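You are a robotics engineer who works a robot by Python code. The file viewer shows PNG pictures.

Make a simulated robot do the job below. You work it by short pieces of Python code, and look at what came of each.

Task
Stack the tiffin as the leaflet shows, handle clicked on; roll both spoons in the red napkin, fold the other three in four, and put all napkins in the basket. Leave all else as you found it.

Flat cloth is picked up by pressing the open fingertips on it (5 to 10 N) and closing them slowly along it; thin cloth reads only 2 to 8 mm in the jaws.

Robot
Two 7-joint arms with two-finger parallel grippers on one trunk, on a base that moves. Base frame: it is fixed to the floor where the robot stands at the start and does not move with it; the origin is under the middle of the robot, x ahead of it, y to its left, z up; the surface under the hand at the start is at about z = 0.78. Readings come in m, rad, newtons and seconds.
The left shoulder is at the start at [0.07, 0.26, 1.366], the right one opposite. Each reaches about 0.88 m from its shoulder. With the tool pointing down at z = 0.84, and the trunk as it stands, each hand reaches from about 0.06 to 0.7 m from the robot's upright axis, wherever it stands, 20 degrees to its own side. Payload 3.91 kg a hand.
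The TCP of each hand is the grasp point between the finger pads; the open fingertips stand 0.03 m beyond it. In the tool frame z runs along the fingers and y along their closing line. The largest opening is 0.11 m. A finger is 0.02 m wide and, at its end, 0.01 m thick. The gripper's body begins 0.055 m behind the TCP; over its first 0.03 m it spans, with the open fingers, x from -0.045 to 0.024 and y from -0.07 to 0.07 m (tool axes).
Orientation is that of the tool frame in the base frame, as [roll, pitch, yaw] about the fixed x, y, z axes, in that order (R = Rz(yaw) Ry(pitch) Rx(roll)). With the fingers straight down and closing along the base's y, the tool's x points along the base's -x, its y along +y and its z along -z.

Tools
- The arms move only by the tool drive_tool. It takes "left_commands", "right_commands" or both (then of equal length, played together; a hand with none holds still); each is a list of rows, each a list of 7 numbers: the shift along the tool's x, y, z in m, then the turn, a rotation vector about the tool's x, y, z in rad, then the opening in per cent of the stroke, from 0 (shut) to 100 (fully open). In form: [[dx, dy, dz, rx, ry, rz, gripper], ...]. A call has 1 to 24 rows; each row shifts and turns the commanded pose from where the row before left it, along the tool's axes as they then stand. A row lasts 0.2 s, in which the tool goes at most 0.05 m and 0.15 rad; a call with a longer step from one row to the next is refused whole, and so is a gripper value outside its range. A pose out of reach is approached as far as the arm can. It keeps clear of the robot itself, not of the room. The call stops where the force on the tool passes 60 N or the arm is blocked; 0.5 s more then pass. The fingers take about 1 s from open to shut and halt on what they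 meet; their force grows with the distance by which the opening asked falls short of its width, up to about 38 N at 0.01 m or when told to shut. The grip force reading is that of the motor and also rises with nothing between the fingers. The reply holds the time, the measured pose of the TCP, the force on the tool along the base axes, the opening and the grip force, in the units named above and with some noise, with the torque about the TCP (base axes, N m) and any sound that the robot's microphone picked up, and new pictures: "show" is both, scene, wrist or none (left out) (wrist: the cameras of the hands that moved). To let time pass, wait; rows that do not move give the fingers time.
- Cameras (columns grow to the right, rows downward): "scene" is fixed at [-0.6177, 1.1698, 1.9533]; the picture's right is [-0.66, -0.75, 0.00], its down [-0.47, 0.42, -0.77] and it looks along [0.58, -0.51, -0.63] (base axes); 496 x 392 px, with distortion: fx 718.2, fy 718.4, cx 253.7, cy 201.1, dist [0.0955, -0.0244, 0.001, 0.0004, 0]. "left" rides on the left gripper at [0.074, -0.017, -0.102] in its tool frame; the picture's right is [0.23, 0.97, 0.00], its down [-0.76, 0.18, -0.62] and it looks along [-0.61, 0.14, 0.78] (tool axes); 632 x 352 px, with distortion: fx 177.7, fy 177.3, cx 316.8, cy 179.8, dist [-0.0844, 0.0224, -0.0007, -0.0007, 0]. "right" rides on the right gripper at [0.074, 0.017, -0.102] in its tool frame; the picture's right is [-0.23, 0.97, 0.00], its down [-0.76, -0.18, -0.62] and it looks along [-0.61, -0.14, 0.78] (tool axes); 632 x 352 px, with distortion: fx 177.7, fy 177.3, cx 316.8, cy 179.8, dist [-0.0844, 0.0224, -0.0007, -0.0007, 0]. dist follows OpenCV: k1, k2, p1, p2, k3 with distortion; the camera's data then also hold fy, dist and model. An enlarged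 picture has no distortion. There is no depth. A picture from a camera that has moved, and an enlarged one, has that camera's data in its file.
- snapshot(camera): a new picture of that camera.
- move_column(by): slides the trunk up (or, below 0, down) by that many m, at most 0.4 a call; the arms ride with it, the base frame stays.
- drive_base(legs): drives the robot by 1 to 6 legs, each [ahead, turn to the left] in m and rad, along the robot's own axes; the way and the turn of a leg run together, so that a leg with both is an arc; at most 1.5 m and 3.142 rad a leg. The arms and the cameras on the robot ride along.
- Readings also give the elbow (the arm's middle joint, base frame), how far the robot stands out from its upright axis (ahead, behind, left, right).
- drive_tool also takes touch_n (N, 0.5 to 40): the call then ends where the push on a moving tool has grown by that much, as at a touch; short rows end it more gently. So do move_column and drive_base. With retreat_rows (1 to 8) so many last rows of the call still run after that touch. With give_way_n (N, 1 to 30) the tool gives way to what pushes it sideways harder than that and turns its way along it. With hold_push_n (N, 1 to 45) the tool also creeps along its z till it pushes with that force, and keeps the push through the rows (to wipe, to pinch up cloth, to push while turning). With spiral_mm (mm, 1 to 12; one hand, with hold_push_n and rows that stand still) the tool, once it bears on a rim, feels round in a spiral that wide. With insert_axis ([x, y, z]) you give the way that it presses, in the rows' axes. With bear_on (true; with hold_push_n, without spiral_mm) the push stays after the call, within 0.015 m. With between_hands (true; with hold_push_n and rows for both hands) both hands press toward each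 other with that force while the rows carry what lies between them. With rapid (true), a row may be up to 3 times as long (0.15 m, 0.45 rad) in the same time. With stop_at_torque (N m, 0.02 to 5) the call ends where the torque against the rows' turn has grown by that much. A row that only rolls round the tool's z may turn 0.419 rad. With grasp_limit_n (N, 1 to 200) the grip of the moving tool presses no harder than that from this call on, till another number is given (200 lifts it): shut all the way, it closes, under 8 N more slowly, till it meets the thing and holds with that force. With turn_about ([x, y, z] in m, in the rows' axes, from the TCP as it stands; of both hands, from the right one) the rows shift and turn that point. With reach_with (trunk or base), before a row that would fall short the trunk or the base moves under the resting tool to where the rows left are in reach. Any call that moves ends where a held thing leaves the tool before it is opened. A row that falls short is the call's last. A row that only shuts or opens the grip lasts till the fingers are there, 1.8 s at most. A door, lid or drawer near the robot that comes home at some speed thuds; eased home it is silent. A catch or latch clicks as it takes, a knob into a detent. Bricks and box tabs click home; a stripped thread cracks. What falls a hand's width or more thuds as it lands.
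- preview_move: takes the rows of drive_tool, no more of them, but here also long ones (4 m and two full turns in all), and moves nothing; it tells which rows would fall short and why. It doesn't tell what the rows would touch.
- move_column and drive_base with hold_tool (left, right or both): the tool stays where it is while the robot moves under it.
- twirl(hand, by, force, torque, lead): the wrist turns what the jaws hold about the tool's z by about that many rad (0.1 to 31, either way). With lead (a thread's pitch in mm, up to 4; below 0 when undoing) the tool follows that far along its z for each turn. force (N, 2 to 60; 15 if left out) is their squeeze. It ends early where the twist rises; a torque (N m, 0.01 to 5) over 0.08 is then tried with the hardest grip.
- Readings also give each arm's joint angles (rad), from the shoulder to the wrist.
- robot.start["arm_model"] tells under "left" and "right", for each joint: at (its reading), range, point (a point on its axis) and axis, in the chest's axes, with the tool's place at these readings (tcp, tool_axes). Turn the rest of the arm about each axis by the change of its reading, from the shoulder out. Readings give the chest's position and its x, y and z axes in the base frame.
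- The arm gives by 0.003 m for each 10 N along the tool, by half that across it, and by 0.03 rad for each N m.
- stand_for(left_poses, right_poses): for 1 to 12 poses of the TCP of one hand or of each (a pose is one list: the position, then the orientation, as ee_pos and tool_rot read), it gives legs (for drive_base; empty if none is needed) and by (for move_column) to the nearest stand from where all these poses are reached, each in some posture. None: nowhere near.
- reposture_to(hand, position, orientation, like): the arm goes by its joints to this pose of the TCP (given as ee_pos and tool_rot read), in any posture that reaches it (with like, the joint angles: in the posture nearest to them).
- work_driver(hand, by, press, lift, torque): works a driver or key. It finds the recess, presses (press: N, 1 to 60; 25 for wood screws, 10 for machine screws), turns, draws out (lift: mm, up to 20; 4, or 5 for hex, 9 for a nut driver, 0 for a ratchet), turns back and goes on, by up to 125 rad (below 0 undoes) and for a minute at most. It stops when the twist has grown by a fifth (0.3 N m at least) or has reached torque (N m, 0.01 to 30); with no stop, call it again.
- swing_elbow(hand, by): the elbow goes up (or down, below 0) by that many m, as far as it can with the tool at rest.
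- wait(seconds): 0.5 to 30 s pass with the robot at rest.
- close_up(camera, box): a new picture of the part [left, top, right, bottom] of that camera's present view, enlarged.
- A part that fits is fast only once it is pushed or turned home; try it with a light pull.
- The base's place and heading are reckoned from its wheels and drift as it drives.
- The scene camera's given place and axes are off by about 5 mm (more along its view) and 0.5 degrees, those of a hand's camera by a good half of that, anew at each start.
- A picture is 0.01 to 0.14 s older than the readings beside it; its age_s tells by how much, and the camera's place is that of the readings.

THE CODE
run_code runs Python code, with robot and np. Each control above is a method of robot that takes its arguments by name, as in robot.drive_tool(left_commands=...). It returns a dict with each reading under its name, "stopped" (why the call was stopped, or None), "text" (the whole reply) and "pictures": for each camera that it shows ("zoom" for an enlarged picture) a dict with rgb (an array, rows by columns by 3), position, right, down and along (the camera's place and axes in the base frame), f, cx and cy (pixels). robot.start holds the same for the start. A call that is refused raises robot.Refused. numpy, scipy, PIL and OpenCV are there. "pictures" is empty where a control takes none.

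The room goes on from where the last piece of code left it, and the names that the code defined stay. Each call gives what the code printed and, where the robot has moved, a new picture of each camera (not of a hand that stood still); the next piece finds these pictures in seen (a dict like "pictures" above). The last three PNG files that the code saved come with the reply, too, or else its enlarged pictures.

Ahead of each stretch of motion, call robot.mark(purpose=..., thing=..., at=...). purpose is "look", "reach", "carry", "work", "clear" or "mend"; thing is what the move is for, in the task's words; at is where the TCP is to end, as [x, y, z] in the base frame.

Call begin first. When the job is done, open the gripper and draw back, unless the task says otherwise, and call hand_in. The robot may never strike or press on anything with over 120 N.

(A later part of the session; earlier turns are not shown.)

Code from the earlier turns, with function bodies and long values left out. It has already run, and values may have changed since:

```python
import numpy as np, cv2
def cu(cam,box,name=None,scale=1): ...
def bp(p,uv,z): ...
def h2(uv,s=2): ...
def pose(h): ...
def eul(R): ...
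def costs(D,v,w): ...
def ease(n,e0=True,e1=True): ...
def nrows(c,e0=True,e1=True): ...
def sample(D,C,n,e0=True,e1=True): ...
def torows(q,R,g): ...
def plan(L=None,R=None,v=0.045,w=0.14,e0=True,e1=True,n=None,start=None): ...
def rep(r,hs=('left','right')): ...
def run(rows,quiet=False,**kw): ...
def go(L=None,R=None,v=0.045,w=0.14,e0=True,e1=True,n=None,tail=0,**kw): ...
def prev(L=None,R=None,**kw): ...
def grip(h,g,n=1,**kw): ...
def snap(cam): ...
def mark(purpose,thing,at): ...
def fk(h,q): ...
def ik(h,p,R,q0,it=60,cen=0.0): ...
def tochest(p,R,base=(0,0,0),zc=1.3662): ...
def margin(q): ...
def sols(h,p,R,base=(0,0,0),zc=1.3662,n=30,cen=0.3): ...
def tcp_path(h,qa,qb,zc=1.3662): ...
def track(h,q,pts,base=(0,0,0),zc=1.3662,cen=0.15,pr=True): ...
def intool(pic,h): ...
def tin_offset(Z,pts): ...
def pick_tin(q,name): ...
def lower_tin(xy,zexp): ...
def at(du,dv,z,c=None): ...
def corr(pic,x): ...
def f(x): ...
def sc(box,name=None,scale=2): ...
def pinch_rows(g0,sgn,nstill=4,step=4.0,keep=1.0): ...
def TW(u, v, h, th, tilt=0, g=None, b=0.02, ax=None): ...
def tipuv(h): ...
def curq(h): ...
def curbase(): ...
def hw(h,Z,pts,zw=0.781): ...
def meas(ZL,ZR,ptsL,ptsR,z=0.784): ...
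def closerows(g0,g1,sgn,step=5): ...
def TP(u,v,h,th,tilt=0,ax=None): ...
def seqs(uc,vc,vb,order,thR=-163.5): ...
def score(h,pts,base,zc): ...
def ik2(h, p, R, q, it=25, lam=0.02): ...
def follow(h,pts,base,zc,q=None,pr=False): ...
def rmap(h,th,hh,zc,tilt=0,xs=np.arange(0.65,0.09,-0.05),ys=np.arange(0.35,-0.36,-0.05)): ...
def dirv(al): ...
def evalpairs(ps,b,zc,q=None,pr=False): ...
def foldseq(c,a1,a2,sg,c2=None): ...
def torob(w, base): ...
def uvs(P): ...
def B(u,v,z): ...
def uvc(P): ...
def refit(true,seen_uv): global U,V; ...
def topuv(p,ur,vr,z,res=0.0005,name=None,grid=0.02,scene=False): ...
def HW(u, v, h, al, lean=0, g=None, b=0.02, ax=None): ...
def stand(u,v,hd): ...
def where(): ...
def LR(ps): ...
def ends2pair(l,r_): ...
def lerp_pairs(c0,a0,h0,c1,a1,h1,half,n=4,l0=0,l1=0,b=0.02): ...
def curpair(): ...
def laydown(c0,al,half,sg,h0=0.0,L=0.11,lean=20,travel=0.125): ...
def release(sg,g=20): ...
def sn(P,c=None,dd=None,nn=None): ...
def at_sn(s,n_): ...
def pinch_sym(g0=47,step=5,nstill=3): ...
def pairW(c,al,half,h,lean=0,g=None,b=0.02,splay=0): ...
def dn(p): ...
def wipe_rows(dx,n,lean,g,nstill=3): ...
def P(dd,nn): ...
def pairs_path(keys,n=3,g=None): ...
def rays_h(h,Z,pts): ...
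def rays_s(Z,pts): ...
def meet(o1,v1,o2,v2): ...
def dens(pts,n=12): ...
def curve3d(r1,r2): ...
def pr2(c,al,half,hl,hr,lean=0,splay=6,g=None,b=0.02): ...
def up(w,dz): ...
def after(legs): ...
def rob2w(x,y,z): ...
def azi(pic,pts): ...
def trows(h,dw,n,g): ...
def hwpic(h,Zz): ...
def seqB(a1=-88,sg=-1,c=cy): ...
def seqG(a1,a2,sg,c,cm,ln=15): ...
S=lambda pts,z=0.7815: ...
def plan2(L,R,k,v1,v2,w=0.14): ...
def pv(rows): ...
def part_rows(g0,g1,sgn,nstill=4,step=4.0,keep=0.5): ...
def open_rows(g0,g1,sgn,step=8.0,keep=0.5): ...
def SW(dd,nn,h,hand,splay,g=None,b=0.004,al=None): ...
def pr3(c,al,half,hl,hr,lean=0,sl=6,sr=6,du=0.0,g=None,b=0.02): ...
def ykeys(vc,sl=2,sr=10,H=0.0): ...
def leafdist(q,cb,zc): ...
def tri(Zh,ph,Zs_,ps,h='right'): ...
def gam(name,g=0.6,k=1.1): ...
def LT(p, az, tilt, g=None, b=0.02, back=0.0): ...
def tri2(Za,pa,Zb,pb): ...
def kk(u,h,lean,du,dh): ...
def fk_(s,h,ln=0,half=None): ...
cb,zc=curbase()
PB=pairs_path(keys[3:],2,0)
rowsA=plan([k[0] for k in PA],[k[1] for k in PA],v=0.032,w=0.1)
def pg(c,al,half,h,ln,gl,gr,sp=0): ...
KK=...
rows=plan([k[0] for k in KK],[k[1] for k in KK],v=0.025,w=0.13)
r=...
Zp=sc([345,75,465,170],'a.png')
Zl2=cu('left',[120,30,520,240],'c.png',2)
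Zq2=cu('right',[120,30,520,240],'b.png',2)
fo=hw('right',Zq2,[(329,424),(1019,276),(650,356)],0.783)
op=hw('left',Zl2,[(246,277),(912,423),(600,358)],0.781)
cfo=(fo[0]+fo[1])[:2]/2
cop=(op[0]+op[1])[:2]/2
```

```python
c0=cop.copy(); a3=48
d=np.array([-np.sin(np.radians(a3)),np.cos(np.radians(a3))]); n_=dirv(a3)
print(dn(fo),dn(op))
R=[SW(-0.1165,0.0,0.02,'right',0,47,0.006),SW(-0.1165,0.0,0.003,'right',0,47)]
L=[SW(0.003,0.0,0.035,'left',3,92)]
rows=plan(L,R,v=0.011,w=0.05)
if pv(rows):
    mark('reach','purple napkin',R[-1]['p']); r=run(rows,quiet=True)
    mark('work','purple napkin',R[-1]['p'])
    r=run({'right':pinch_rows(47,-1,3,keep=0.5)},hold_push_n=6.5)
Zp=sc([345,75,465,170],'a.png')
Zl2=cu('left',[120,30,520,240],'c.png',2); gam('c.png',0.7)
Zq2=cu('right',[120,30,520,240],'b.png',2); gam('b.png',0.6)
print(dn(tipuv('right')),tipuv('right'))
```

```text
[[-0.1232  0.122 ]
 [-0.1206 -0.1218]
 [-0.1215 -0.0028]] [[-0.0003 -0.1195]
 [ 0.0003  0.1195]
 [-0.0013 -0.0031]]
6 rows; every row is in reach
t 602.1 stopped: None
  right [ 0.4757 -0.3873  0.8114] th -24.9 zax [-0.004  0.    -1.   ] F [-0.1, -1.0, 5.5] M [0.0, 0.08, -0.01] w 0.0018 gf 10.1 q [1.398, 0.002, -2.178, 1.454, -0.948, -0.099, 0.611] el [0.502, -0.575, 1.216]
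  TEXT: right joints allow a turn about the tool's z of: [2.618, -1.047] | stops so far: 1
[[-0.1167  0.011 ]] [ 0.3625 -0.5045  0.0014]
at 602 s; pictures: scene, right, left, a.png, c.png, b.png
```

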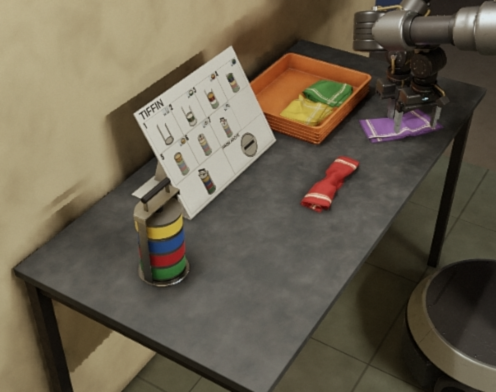

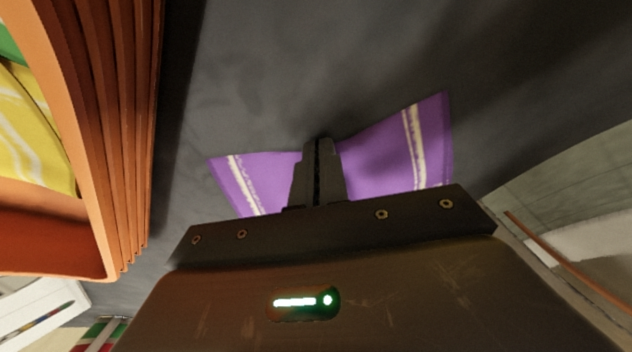

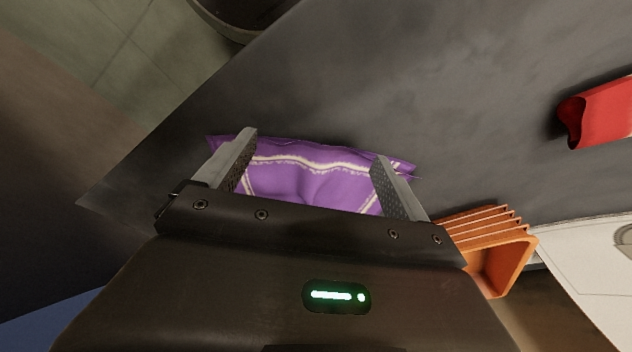

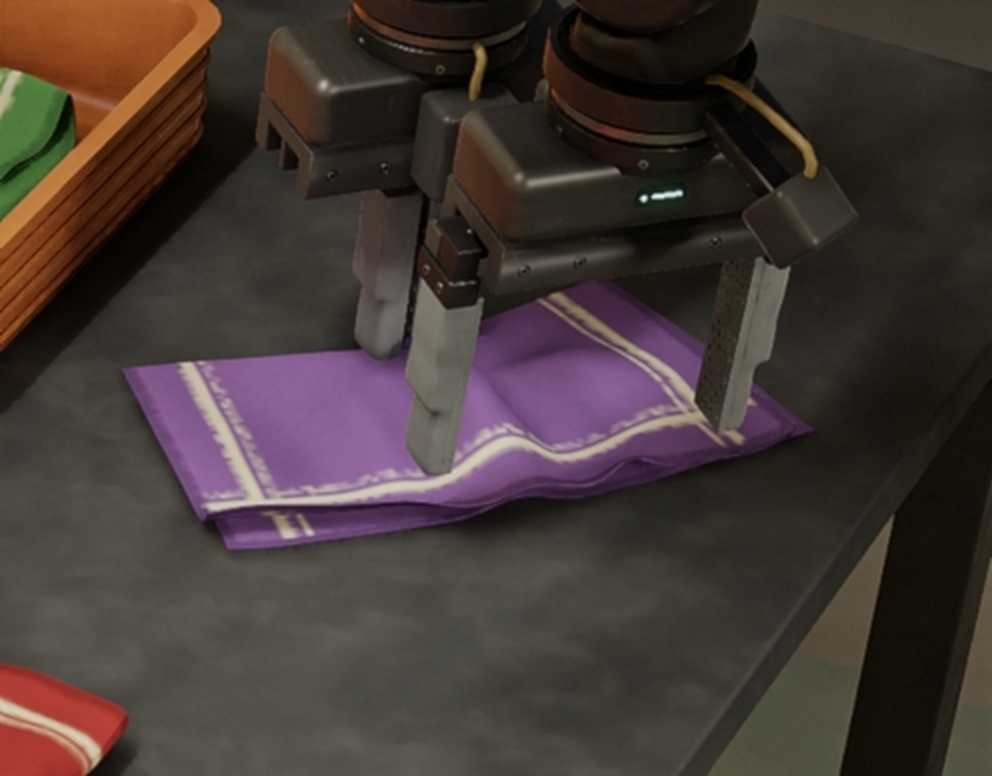

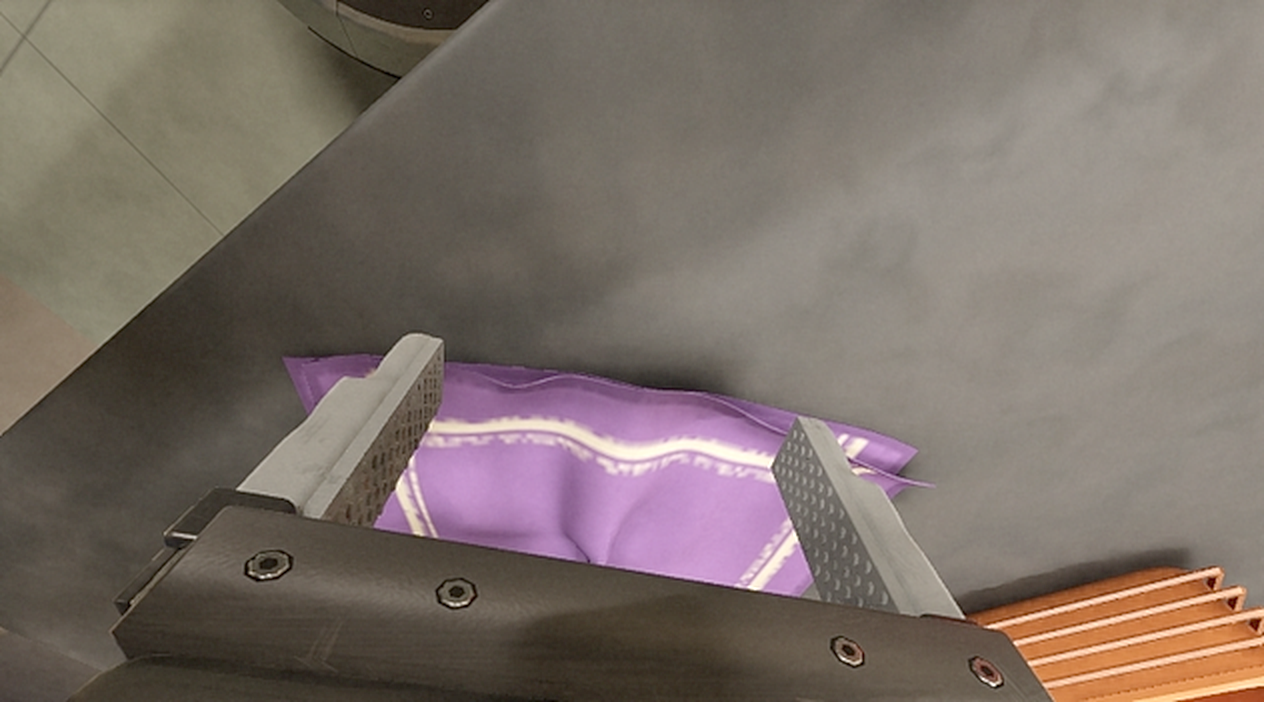

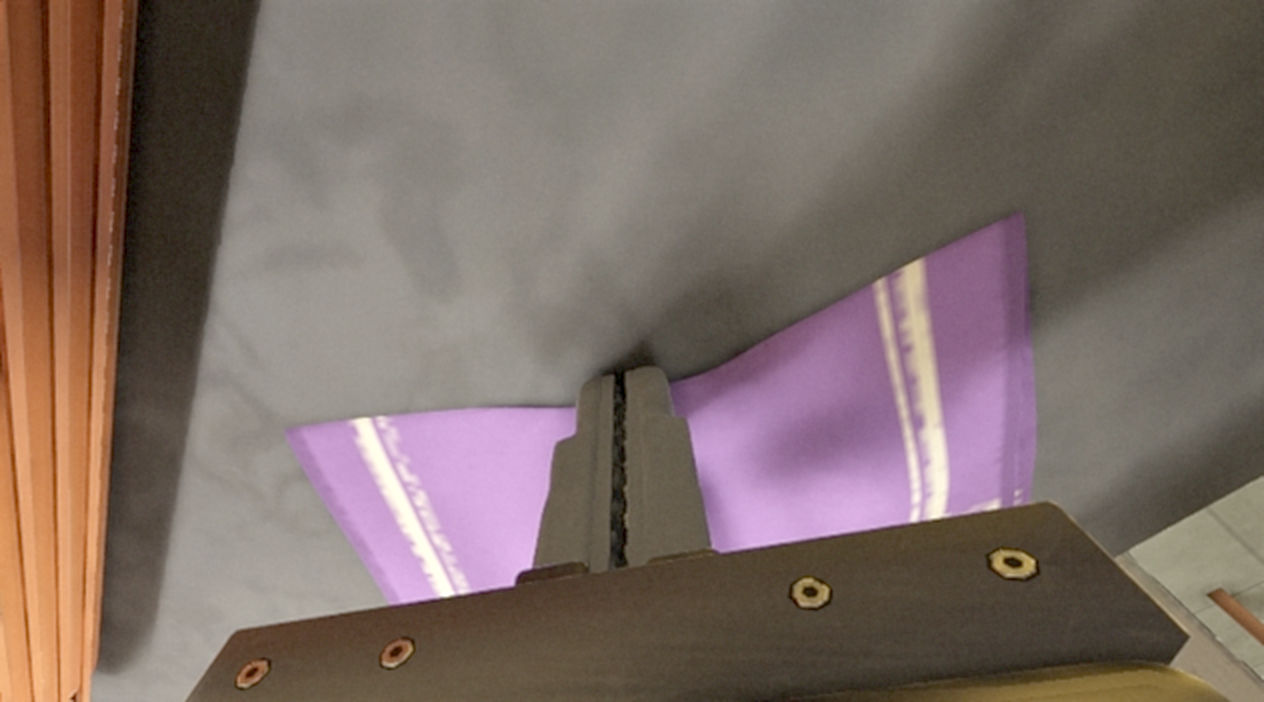

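```python
print(dn(hw('right',Zq2,[(286,430),(1023,211)],0.782)),dn(hw('left',Zl2,[(281,356),(918,452),(620,383),(480,362),(780,412)],0.781)))
R=[SW(-0.116,0.008,0.022,'right',8,0)]
L=[SW(-0.013,0.005,0.03,'left',0,88)]
rows=plan(L,R,v=0.008,w=0.05)
if pv(rows):
    mark('work','purple napkin',R[-1]['p']); r=run(rows)
Zp=sc([345,75,465,170],'a.png')
Zl2=cu('left',[170,60,490,240],'c.png',2); gam('c.png',0.7)
Zq2=cu('right',[170,60,490,240],'b.png',2); gam('b.png',0.6)
```

```text
[[-0.1326  0.1118]
 [-0.1455 -0.0862]] [[-0.0236 -0.1141]
 [-0.0088  0.1198]
 [-0.0066  0.0009]
 [-0.0099 -0.0476]
 [-0.0045  0.0604]]
4 rows; every row is in reach
t 603.6 stopped: None
  left [ 0.3794 -0.3491  0.8401] th 155.2 zax [-0.002 -0.001 -1.   ] F [-0.1, 0.6, 0.1] M [-0.07, -0.02, 0.0] w 0.0979 gf 0.1 q [1.304, -0.005, -1.951, 1.705, -1.23, -0.312, 2.571] el [0.368, -0.13, 1.187]
  right [ 0.4774 -0.3903  0.8293] th -24.7 zax [-0.121  0.055 -0.991] F [0.2, 0.0, -0.1] M [0.0, 0.03, -0.02] w 0.0018 gf 10.3 q [1.421, 0.075, -2.133, 1.471, -0.918, 0.017, 0.543] el [0.512, -0.6, 1.225]
  TEXT: left joints allow a turn about the tool's z of: [5.76, -0.524] | right joints allow a turn about the tool's z of: [2.618, -3.665] | stops so far: 1
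at 604 s; pictures: scene, right, left, a.png, c.png, b.png
```

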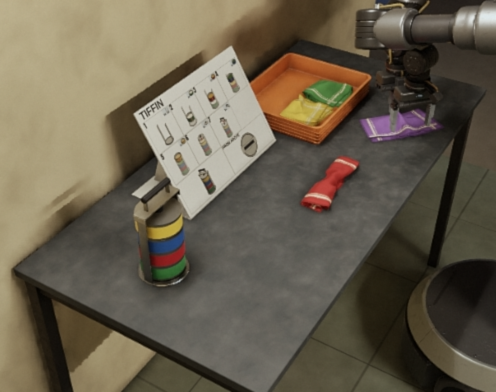

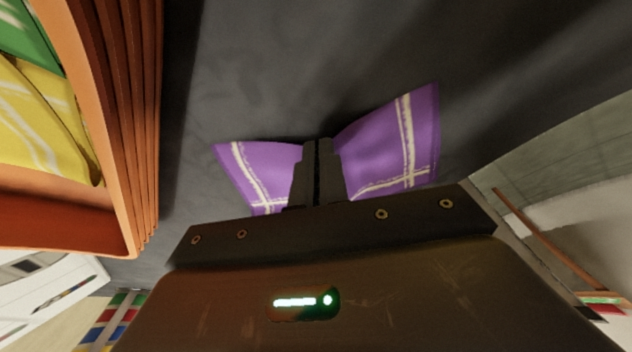

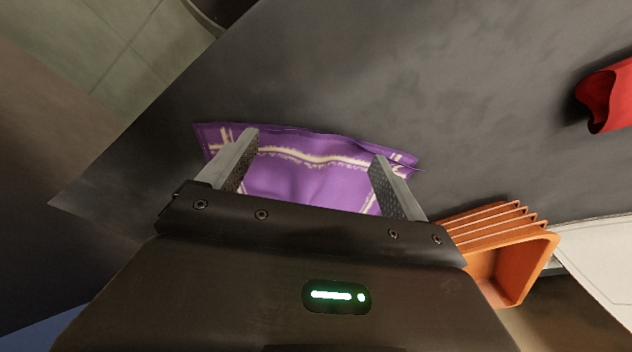

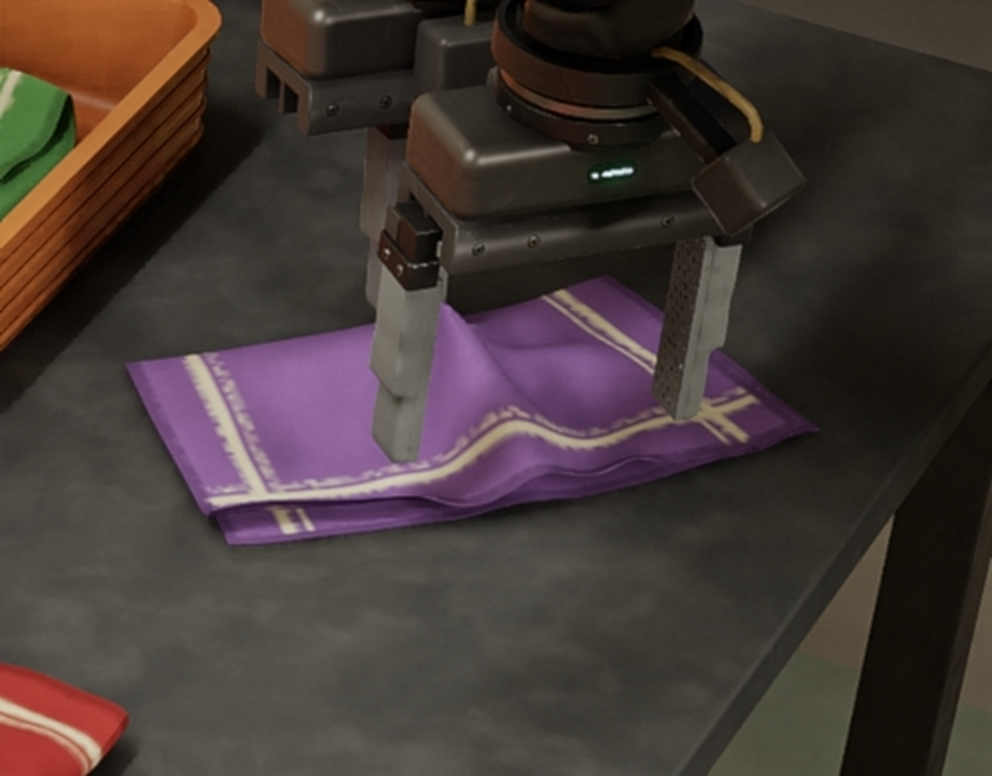

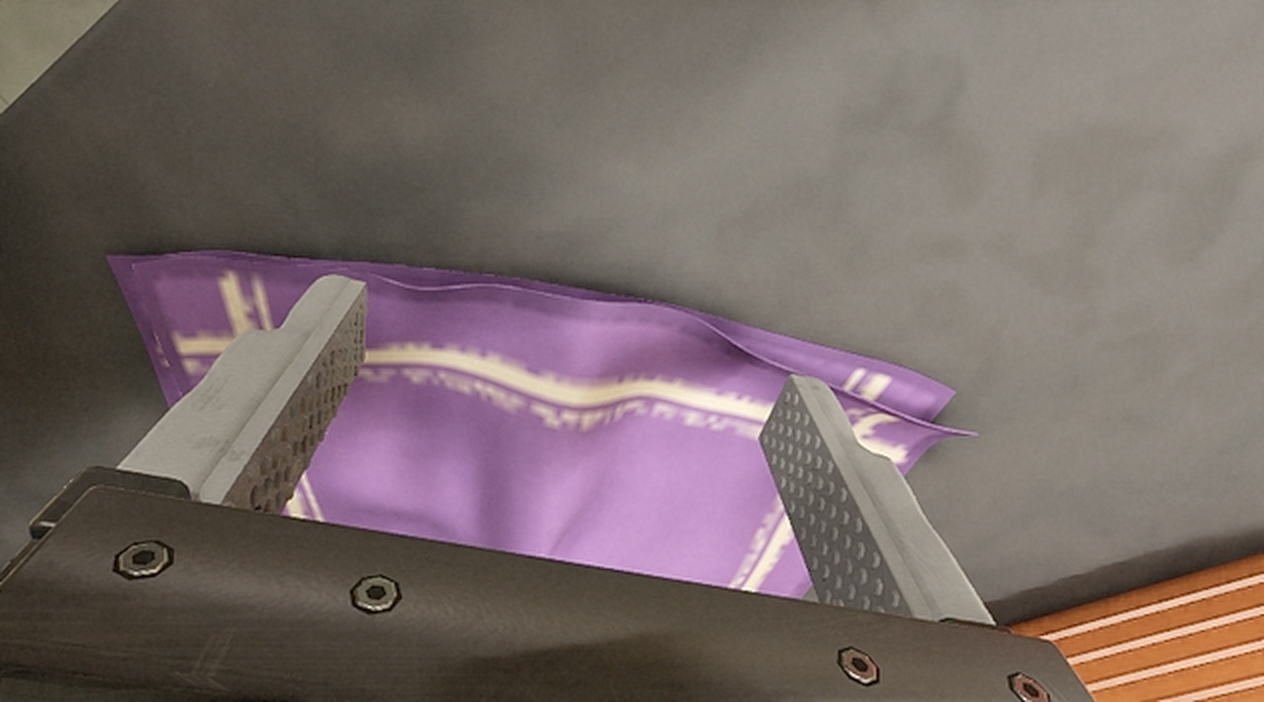

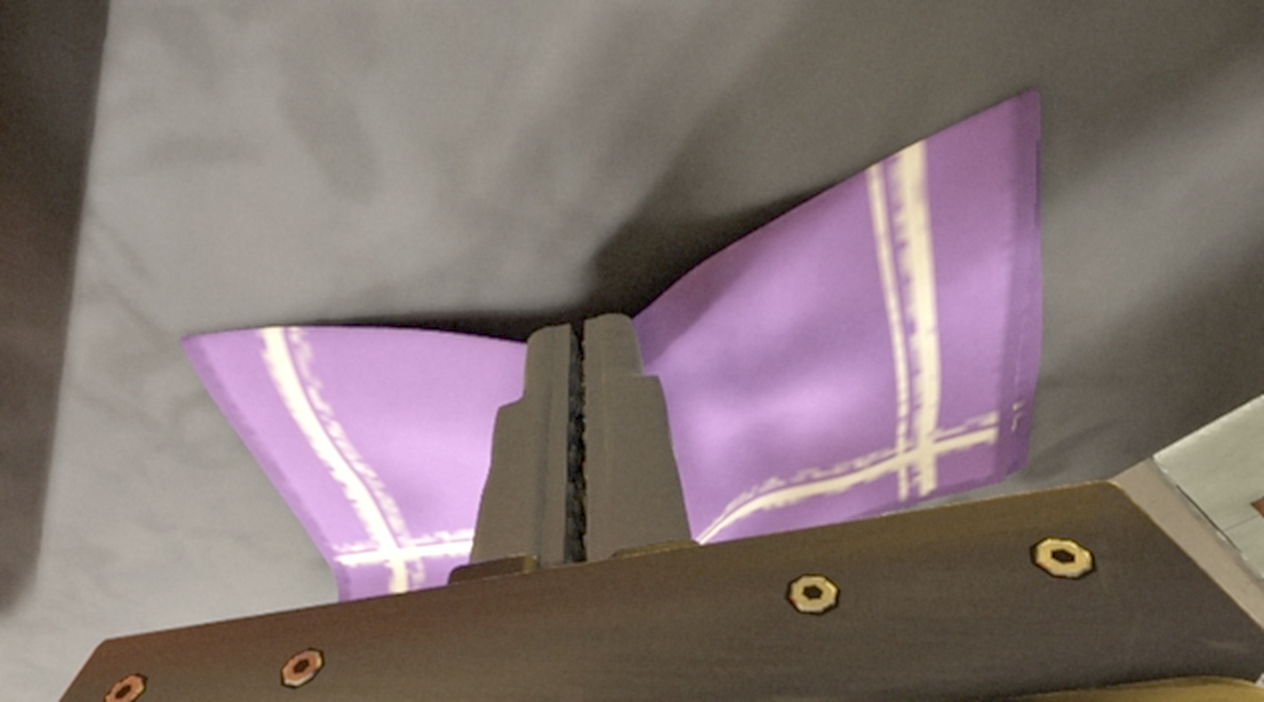

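```python
print(dn(hw('left',Zl2,[(106,255),(956,391),(300,255),(400,263),(520,280),(650,300),(750,325),(820,345)],0.781)))
print(dn(uvs(bp(Zp,h2([(228,544),(820,431)]),0.781))), dn(tipuv('left')),dn(tipuv('right')))
```

```text
[[-0.025  -0.1157]
 [-0.011   0.118 ]
 [-0.0136 -0.0676]
 [-0.0099 -0.0427]
 [-0.0072 -0.0119]
 [-0.0047  0.0226]
 [-0.0053  0.0513]
 [-0.0065  0.0725]]
[[-0.0165  0.1182]
 [-0.0258 -0.1202]] [[-0.0133  0.0052]] [[-0.1156  0.009 ]]
at 604 s; pictures: none, as the robot has not moved
```

```python
R=[SW(-0.116,0.007,0.023,'right',12,0)]
L=[SW(-0.016,0.002,0.018,'left',0,88,0.004,al=50.5),SW(-0.0172,0.001,0.003,'left',0,88,al=50.5)]
rows=plan(L,R,v=0.008,w=0.05)
if pv(rows):
    mark('reach','purple napkin',L[-1]['p']); r=run(rows,quiet=True)
    if not r['stopped']:
        mark('work','purple napkin',L[-1]['p'])
        r=run({'left':part_rows(88,56,+1,3,keep=0.0)},hold_push_n=6.0)
Zp=sc([355,85,455,160],'a.png')
Zl2=cu('left',[170,60,490,240],'c.png',2); gam('c.png',0.7)
print(dn(tipuv('left')),tipuv('left'))
```

```text
5 rows; every row is in reach
t 614.2 stopped: None
  left [ 0.3817 -0.3542  0.8118] th 157.4 zax [ 0.002 -0.    -1.   ] F [0.0, 0.3, 6.2] M [-0.1, -0.04, 0.01] w 0.0594 gf 0.7 q [1.244, -0.021, -1.969, 1.618, -1.192, -0.346, 2.541] el [0.362, -0.137, 1.166]
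  TEXT: left joints allow a turn about the tool's z of: [5.76, -0.524] | stops so far: 1
[[-0.0176  0.0016]] [ 0.2826 -0.4452  0.0018]
at 614 s; pictures: scene, right, left, a.png, c.png
```

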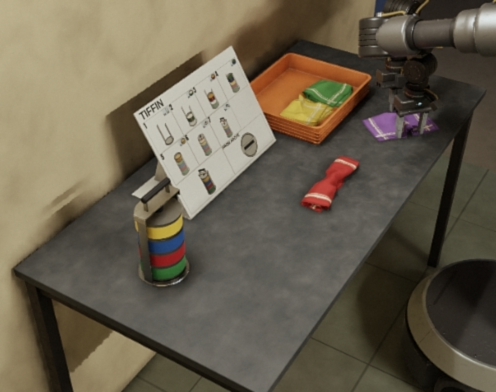

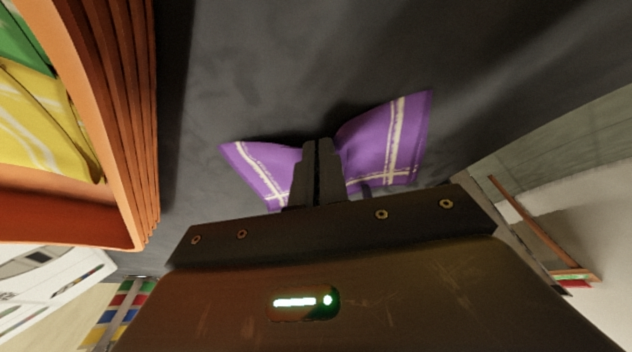

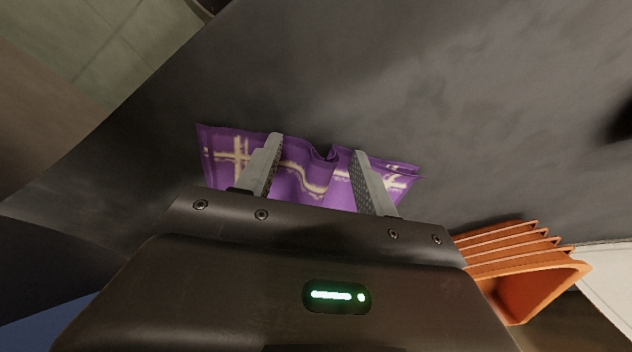

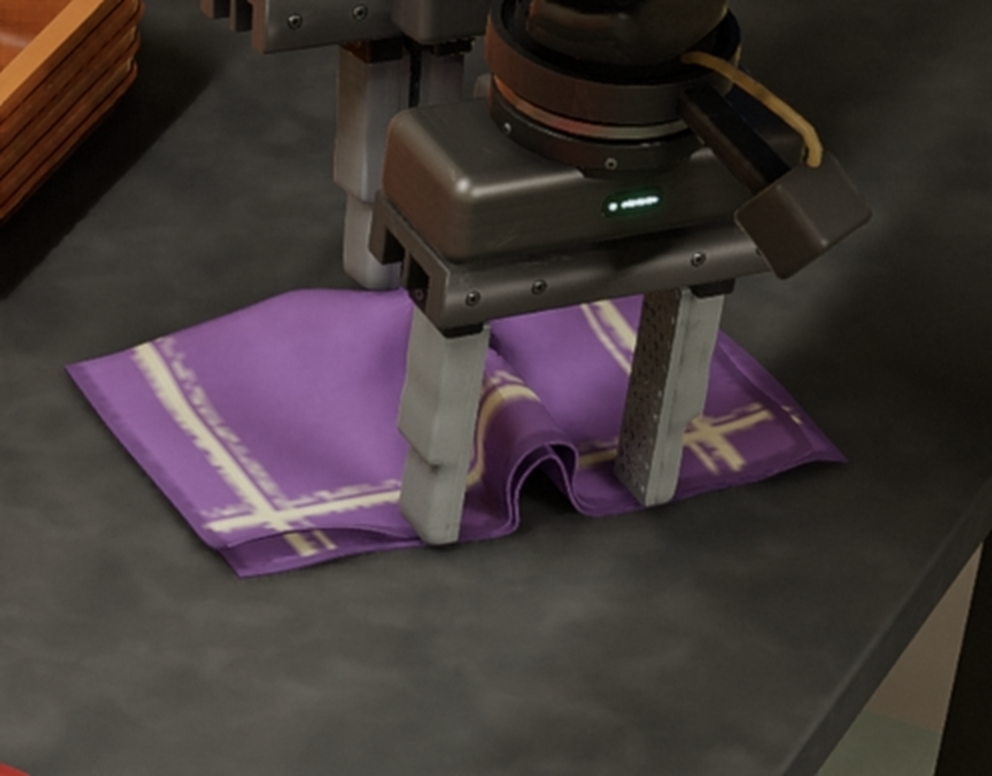

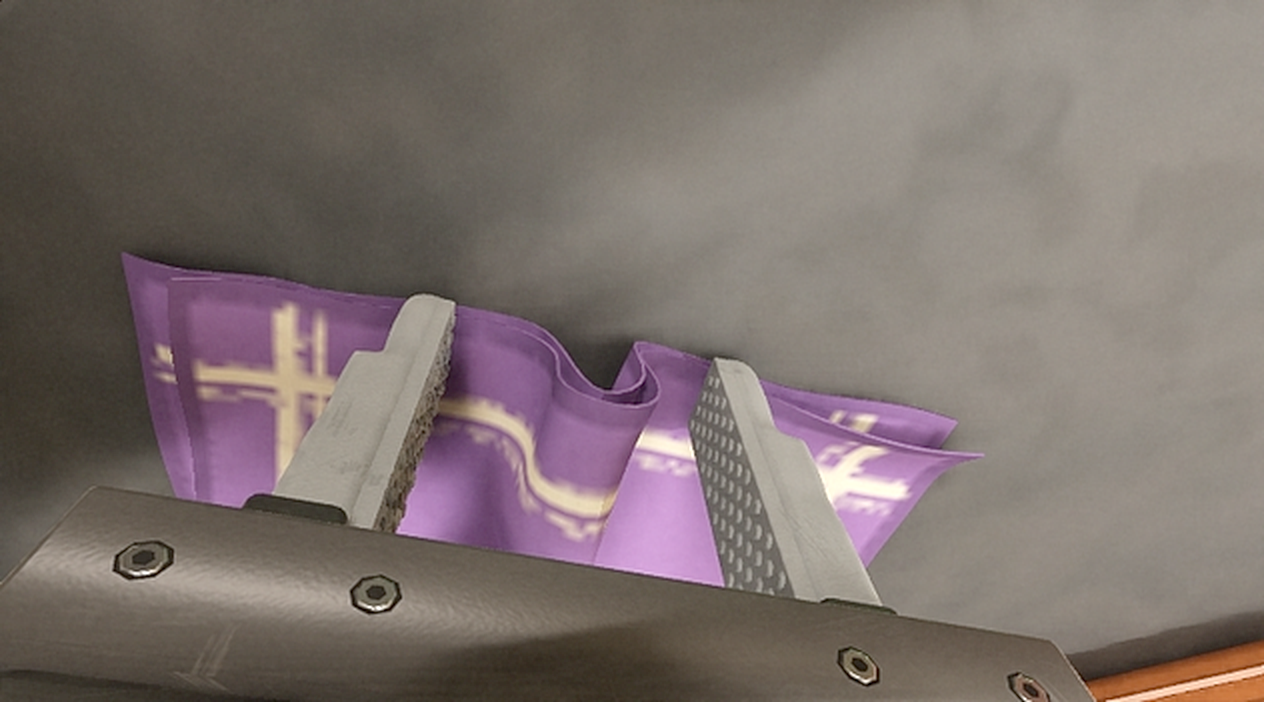

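```python
print(dn(hw('left',Zl2,[(555,350),(640,343)],0.784)),dn(hw('left',Zl2,[(615,404)],0.803)))
L=[SW(-0.0165,0.004,0.005,'left',0,52,al=49)]
rows=plan(L,None,n=2)
rows['left']+=[[0,0,0,0,0,0,g_] for g_ in (44,35,27,20,13,6,0,0)]
r=run(rows)
Zp=sc([355,85,455,160],'a.png')
Zl2=cu('left',[170,60,490,240],'c.png',2); gam('c.png',0.7)
print(dn(tipuv('left')),tipuv('left'))
```

```text
[[-0.0132 -0.0052]
 [-0.0064  0.0127]] [[-0.0119  0.0077]]
t 627.8 stopped: None
  left [ 0.3813 -0.3516  0.8132] th 156.4 zax [-0.007  0.002 -1.   ] F [-0.1, 0.7, -0.1] M [-0.09, -0.02, 0.01] w 0.0122 gf 18.4 q [1.248, -0.017, -1.969, 1.62, -1.199, -0.335, 2.525] el [0.363, -0.136, 1.167]
  TEXT: left joints allow a turn about the tool's z of: [5.76, -0.524] | stops so far: 1
[[-0.0159  0.0038]] [ 0.2828 -0.4424  0.0032]
at 628 s; pictures: scene, left, a.png, c.png
```

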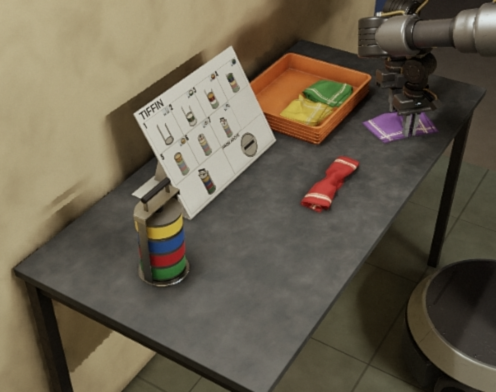

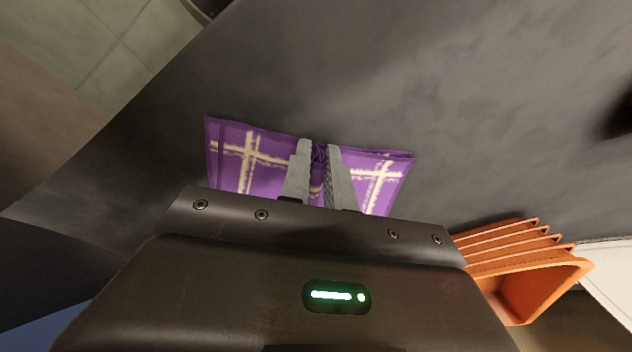

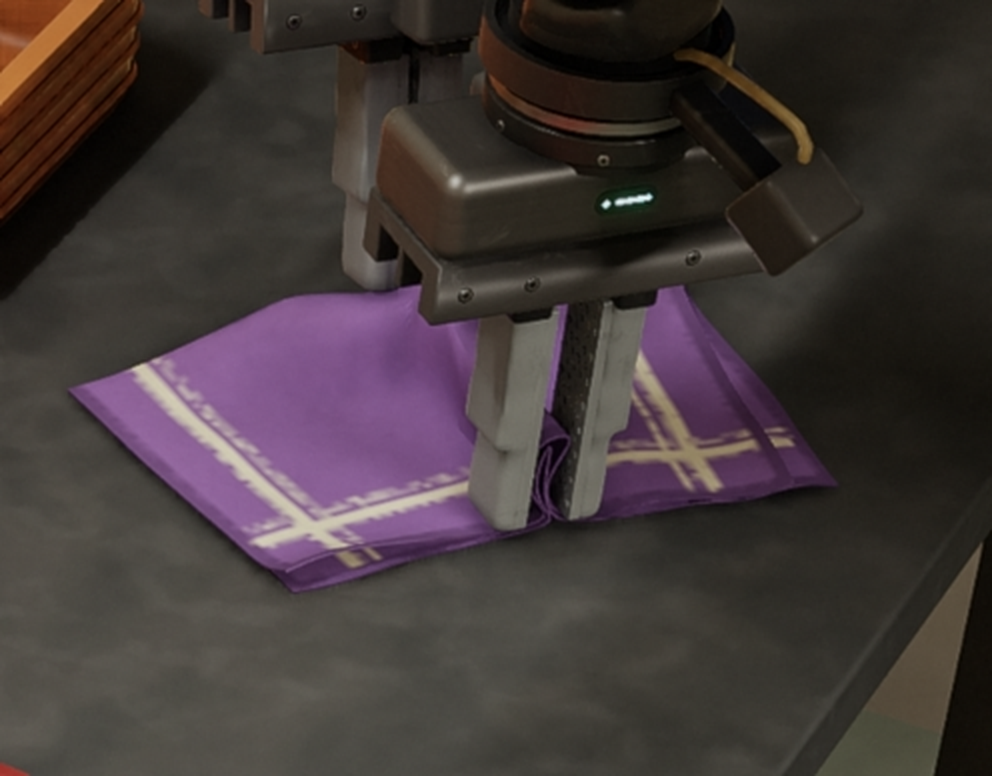

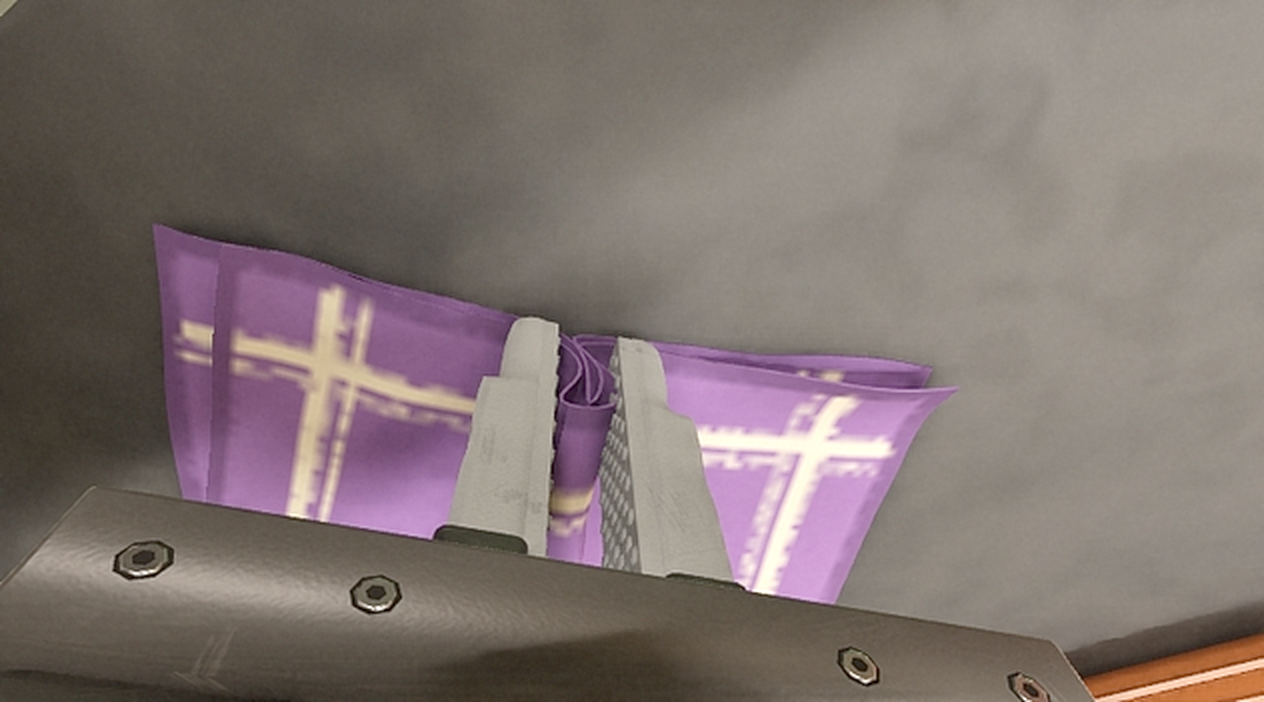

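```python
r=run({'left':[[0,0,0,0,0,0,0]]*3},grasp_limit_n=200)
Zl2=cu('left',[270,110,380,200],'c.png',2); gam('c.png',0.7)
Zl4=cu('left',[170,60,490,240])
print(np.linalg.norm(hw('left',Zl4,[(153,224),(220,245),(932,368),(960,388)],0.782)[:,:2]-tipuv('left')[:2],axis=1))
```

```text
t 628.8 stopped: None
  left [ 0.3817 -0.3515  0.8128] th 156.5 zax [-0.007  0.002 -1.   ] F [-0.2, 0.7, -0.2] M [-0.09, -0.04, 0.01] w 0.0112 gf 35.1 q [1.248, -0.017, -1.969, 1.616, -1.197, -0.333, 2.522] el [0.363, -0.136, 1.167]
  TEXT: left joints allow a turn about the tool's z of: [5.76, -0.524] | stops so far: 1
[0.0927 0.0798 0.0831 0.0919]
at 629 s; pictures: scene, c.png
```

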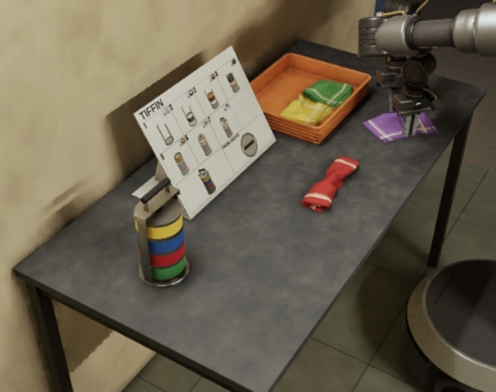

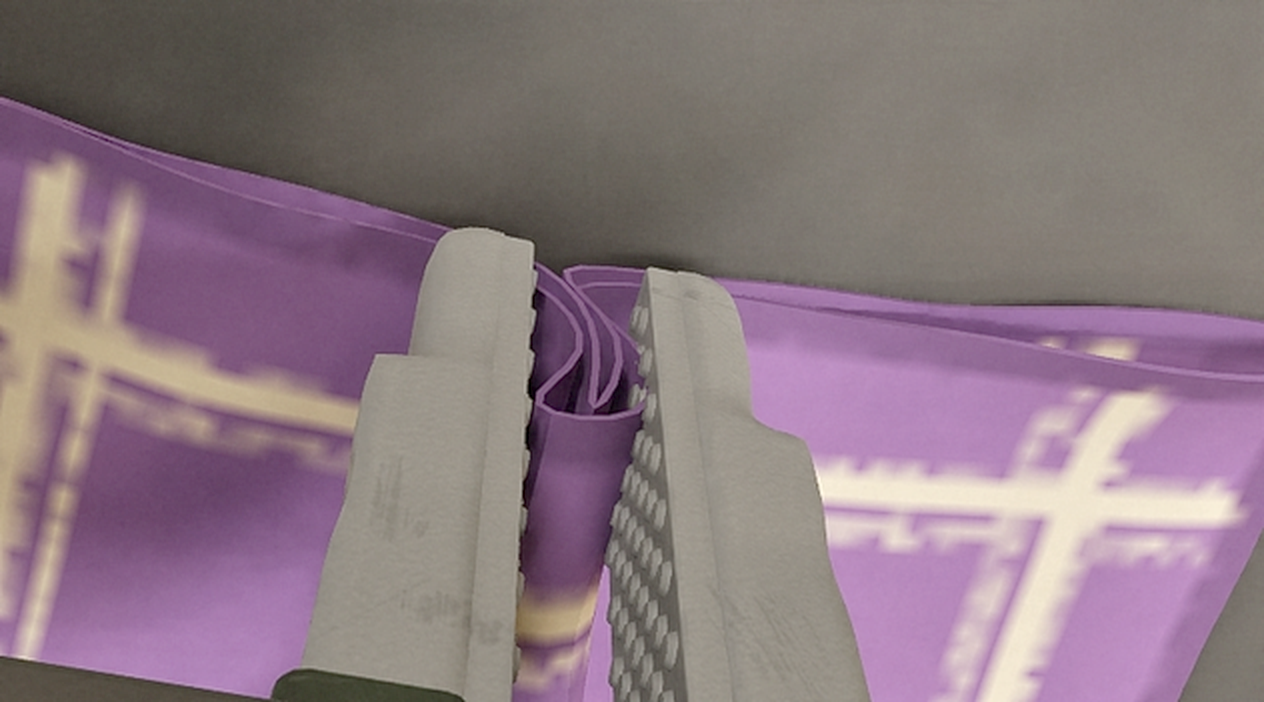

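```python
mark('mend','purple napkin',pose('left')[0])
r=run({'left':[[0,0.0035,-0.001,0,0,0,17],[0,0.0042,0,0,0,0,24],[0,0,0.002,0,0,0,24]]},quiet=True)
r=run({'left':pinch_rows(24,-1,3,step=4.0,keep=0.3)},hold_push_n=6.0)
Zl2=cu('left',[270,110,380,200],'c.png',2); gam('c.png',0.7)
Zl4=cu('left',[170,60,490,240],'b.png',2); gam('b.png',0.7)
print(dn(tipuv('left')),tipuv('left'))
```

```text
t 632.6 stopped: None
  left [ 0.3834 -0.3486  0.8135] th 156.4 zax [-0.004  0.008 -1.   ] F [-0.1, 2.1, 6.5] M [-0.04, -0.06, 0.02] w 0.0097 gf 37.3 q [1.25, -0.014, -1.967, 1.614, -1.203, -0.335, 2.517] el [0.362, -0.135, 1.167]
  TEXT: left joints allow a turn about the tool's z of: [5.76, -0.524] | stops so far: 1
[[-0.0165  0.0075]] [ 0.2858 -0.4401  0.0035]
at 634 s; pictures: scene, c.png, b.png
```

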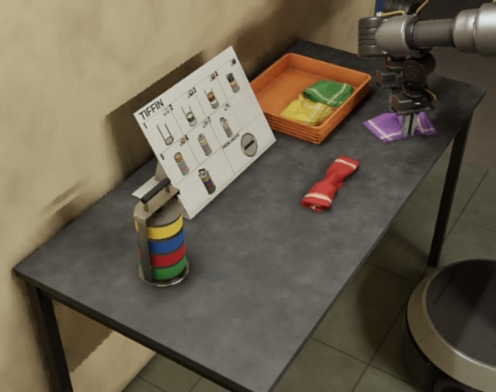

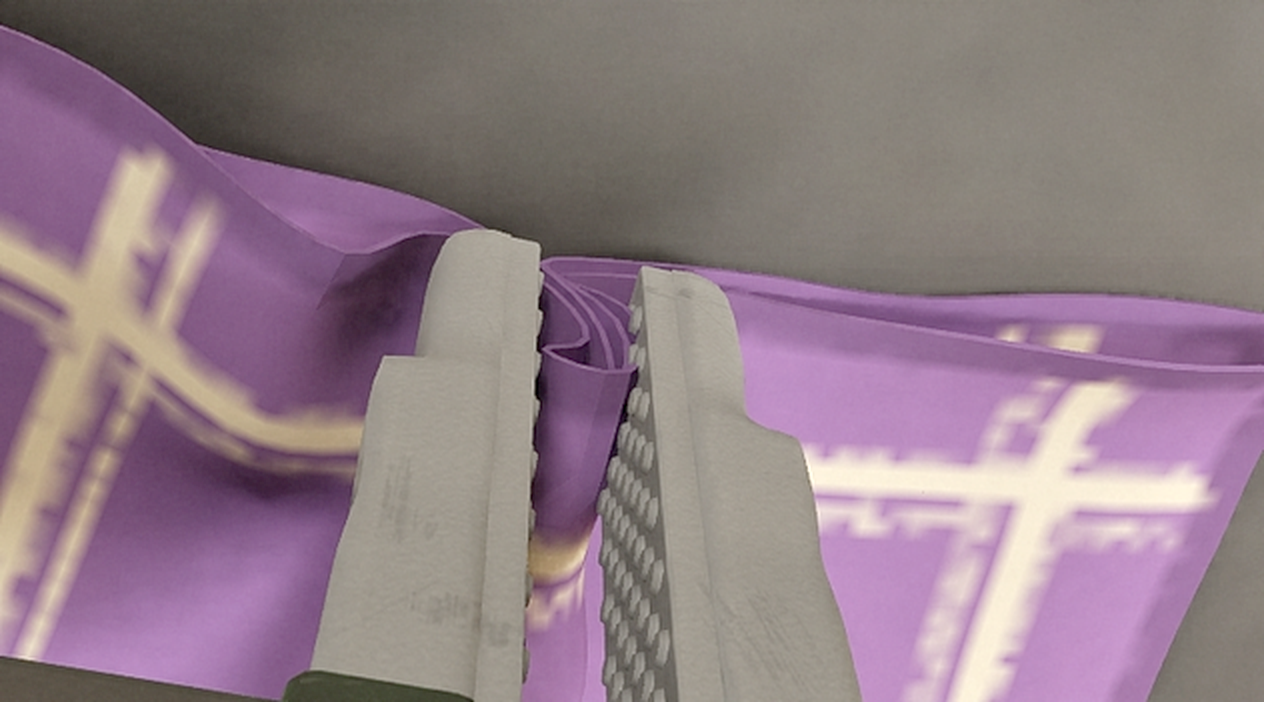

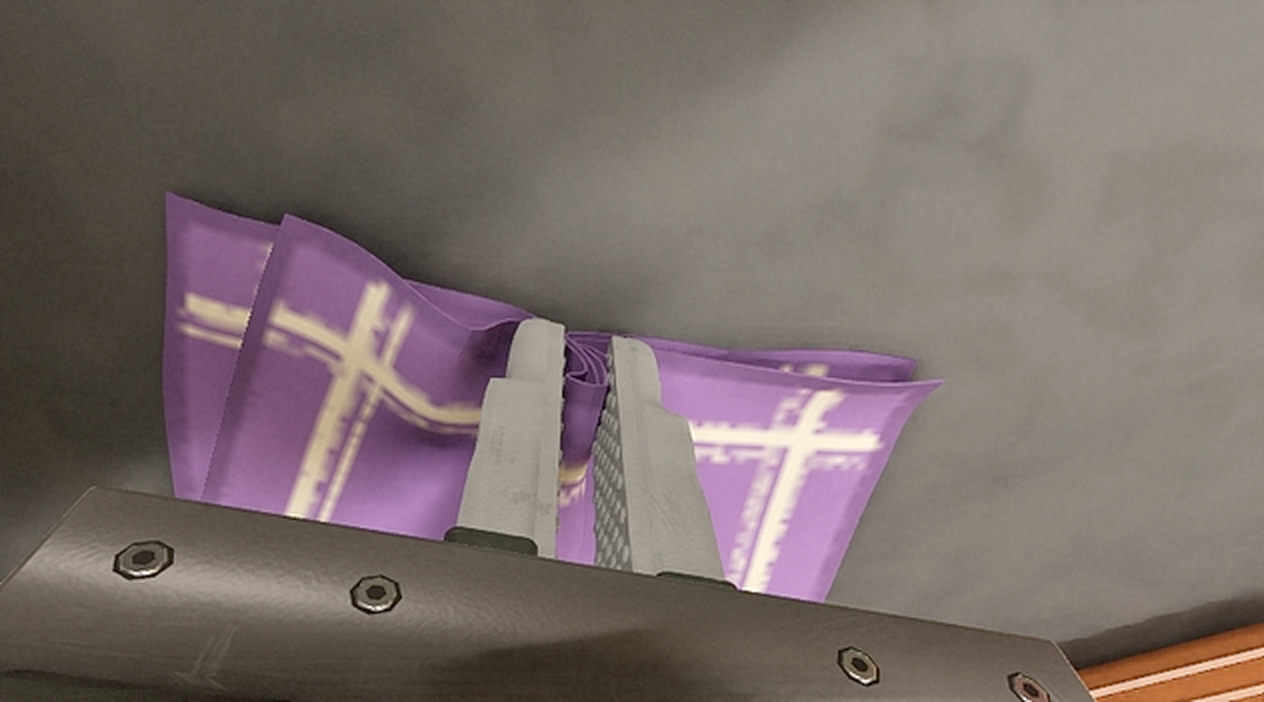

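```python
L=[SW(-0.016,0.008,0.03,'left',3,0,0.01,al=48.5),SW(-0.0145,0.008,0.068,'left',6,0,al=48)]
R=[SW(-0.116,0.008,0.042,'right',10,0,0.01),SW(-0.1165,0.008,0.078,'right',7,0)]
rows=plan(L,R,v=0.012,w=0.05)
if pv(rows):
    mark('carry','purple napkin',L[-1]['p']); r=run(rows)
Zp=sc([355,70,455,150],'a.png'); gam('a.png',0.8)
Zl2=cu('left',[240,70,400,200],'c.png',2); gam('c.png',0.7)
Zq2=cu('right',[220,60,420,210],'b.png',2); gam('b.png',0.6)
```

```text
8 rows; every row is in reach
t 635.7 stopped: None
  left [ 0.3785 -0.3451  0.875 ] th 155.0 zax [ 0.092 -0.053 -0.994] F [1.1, 0.3, -0.3] M [-0.09, -0.01, 0.0] w 0.0036 gf 14.9 q [1.342, 0.058, -1.894, 1.878, -1.258, -0.408, 2.656] el [0.367, -0.106, 1.202]
  right [ 0.4782 -0.3915  0.8875] th -24.7 zax [-0.12   0.046 -0.992] F [-0.7, 0.2, -0.5] M [0.04, 0.06, -0.03] w 0.0018 gf 10.1 q [1.525, 0.108, -2.066, 1.597, -1.004, 0.051, 0.62] el [0.52, -0.61, 1.266]
  TEXT: left joints allow a turn about the tool's z of: [5.76, -0.349] | right joints allow a turn about the tool's z of: [2.443, -3.84] | stops so far: 1
at 636 s; pictures: scene, right, left, a.png, c.png, b.png
```

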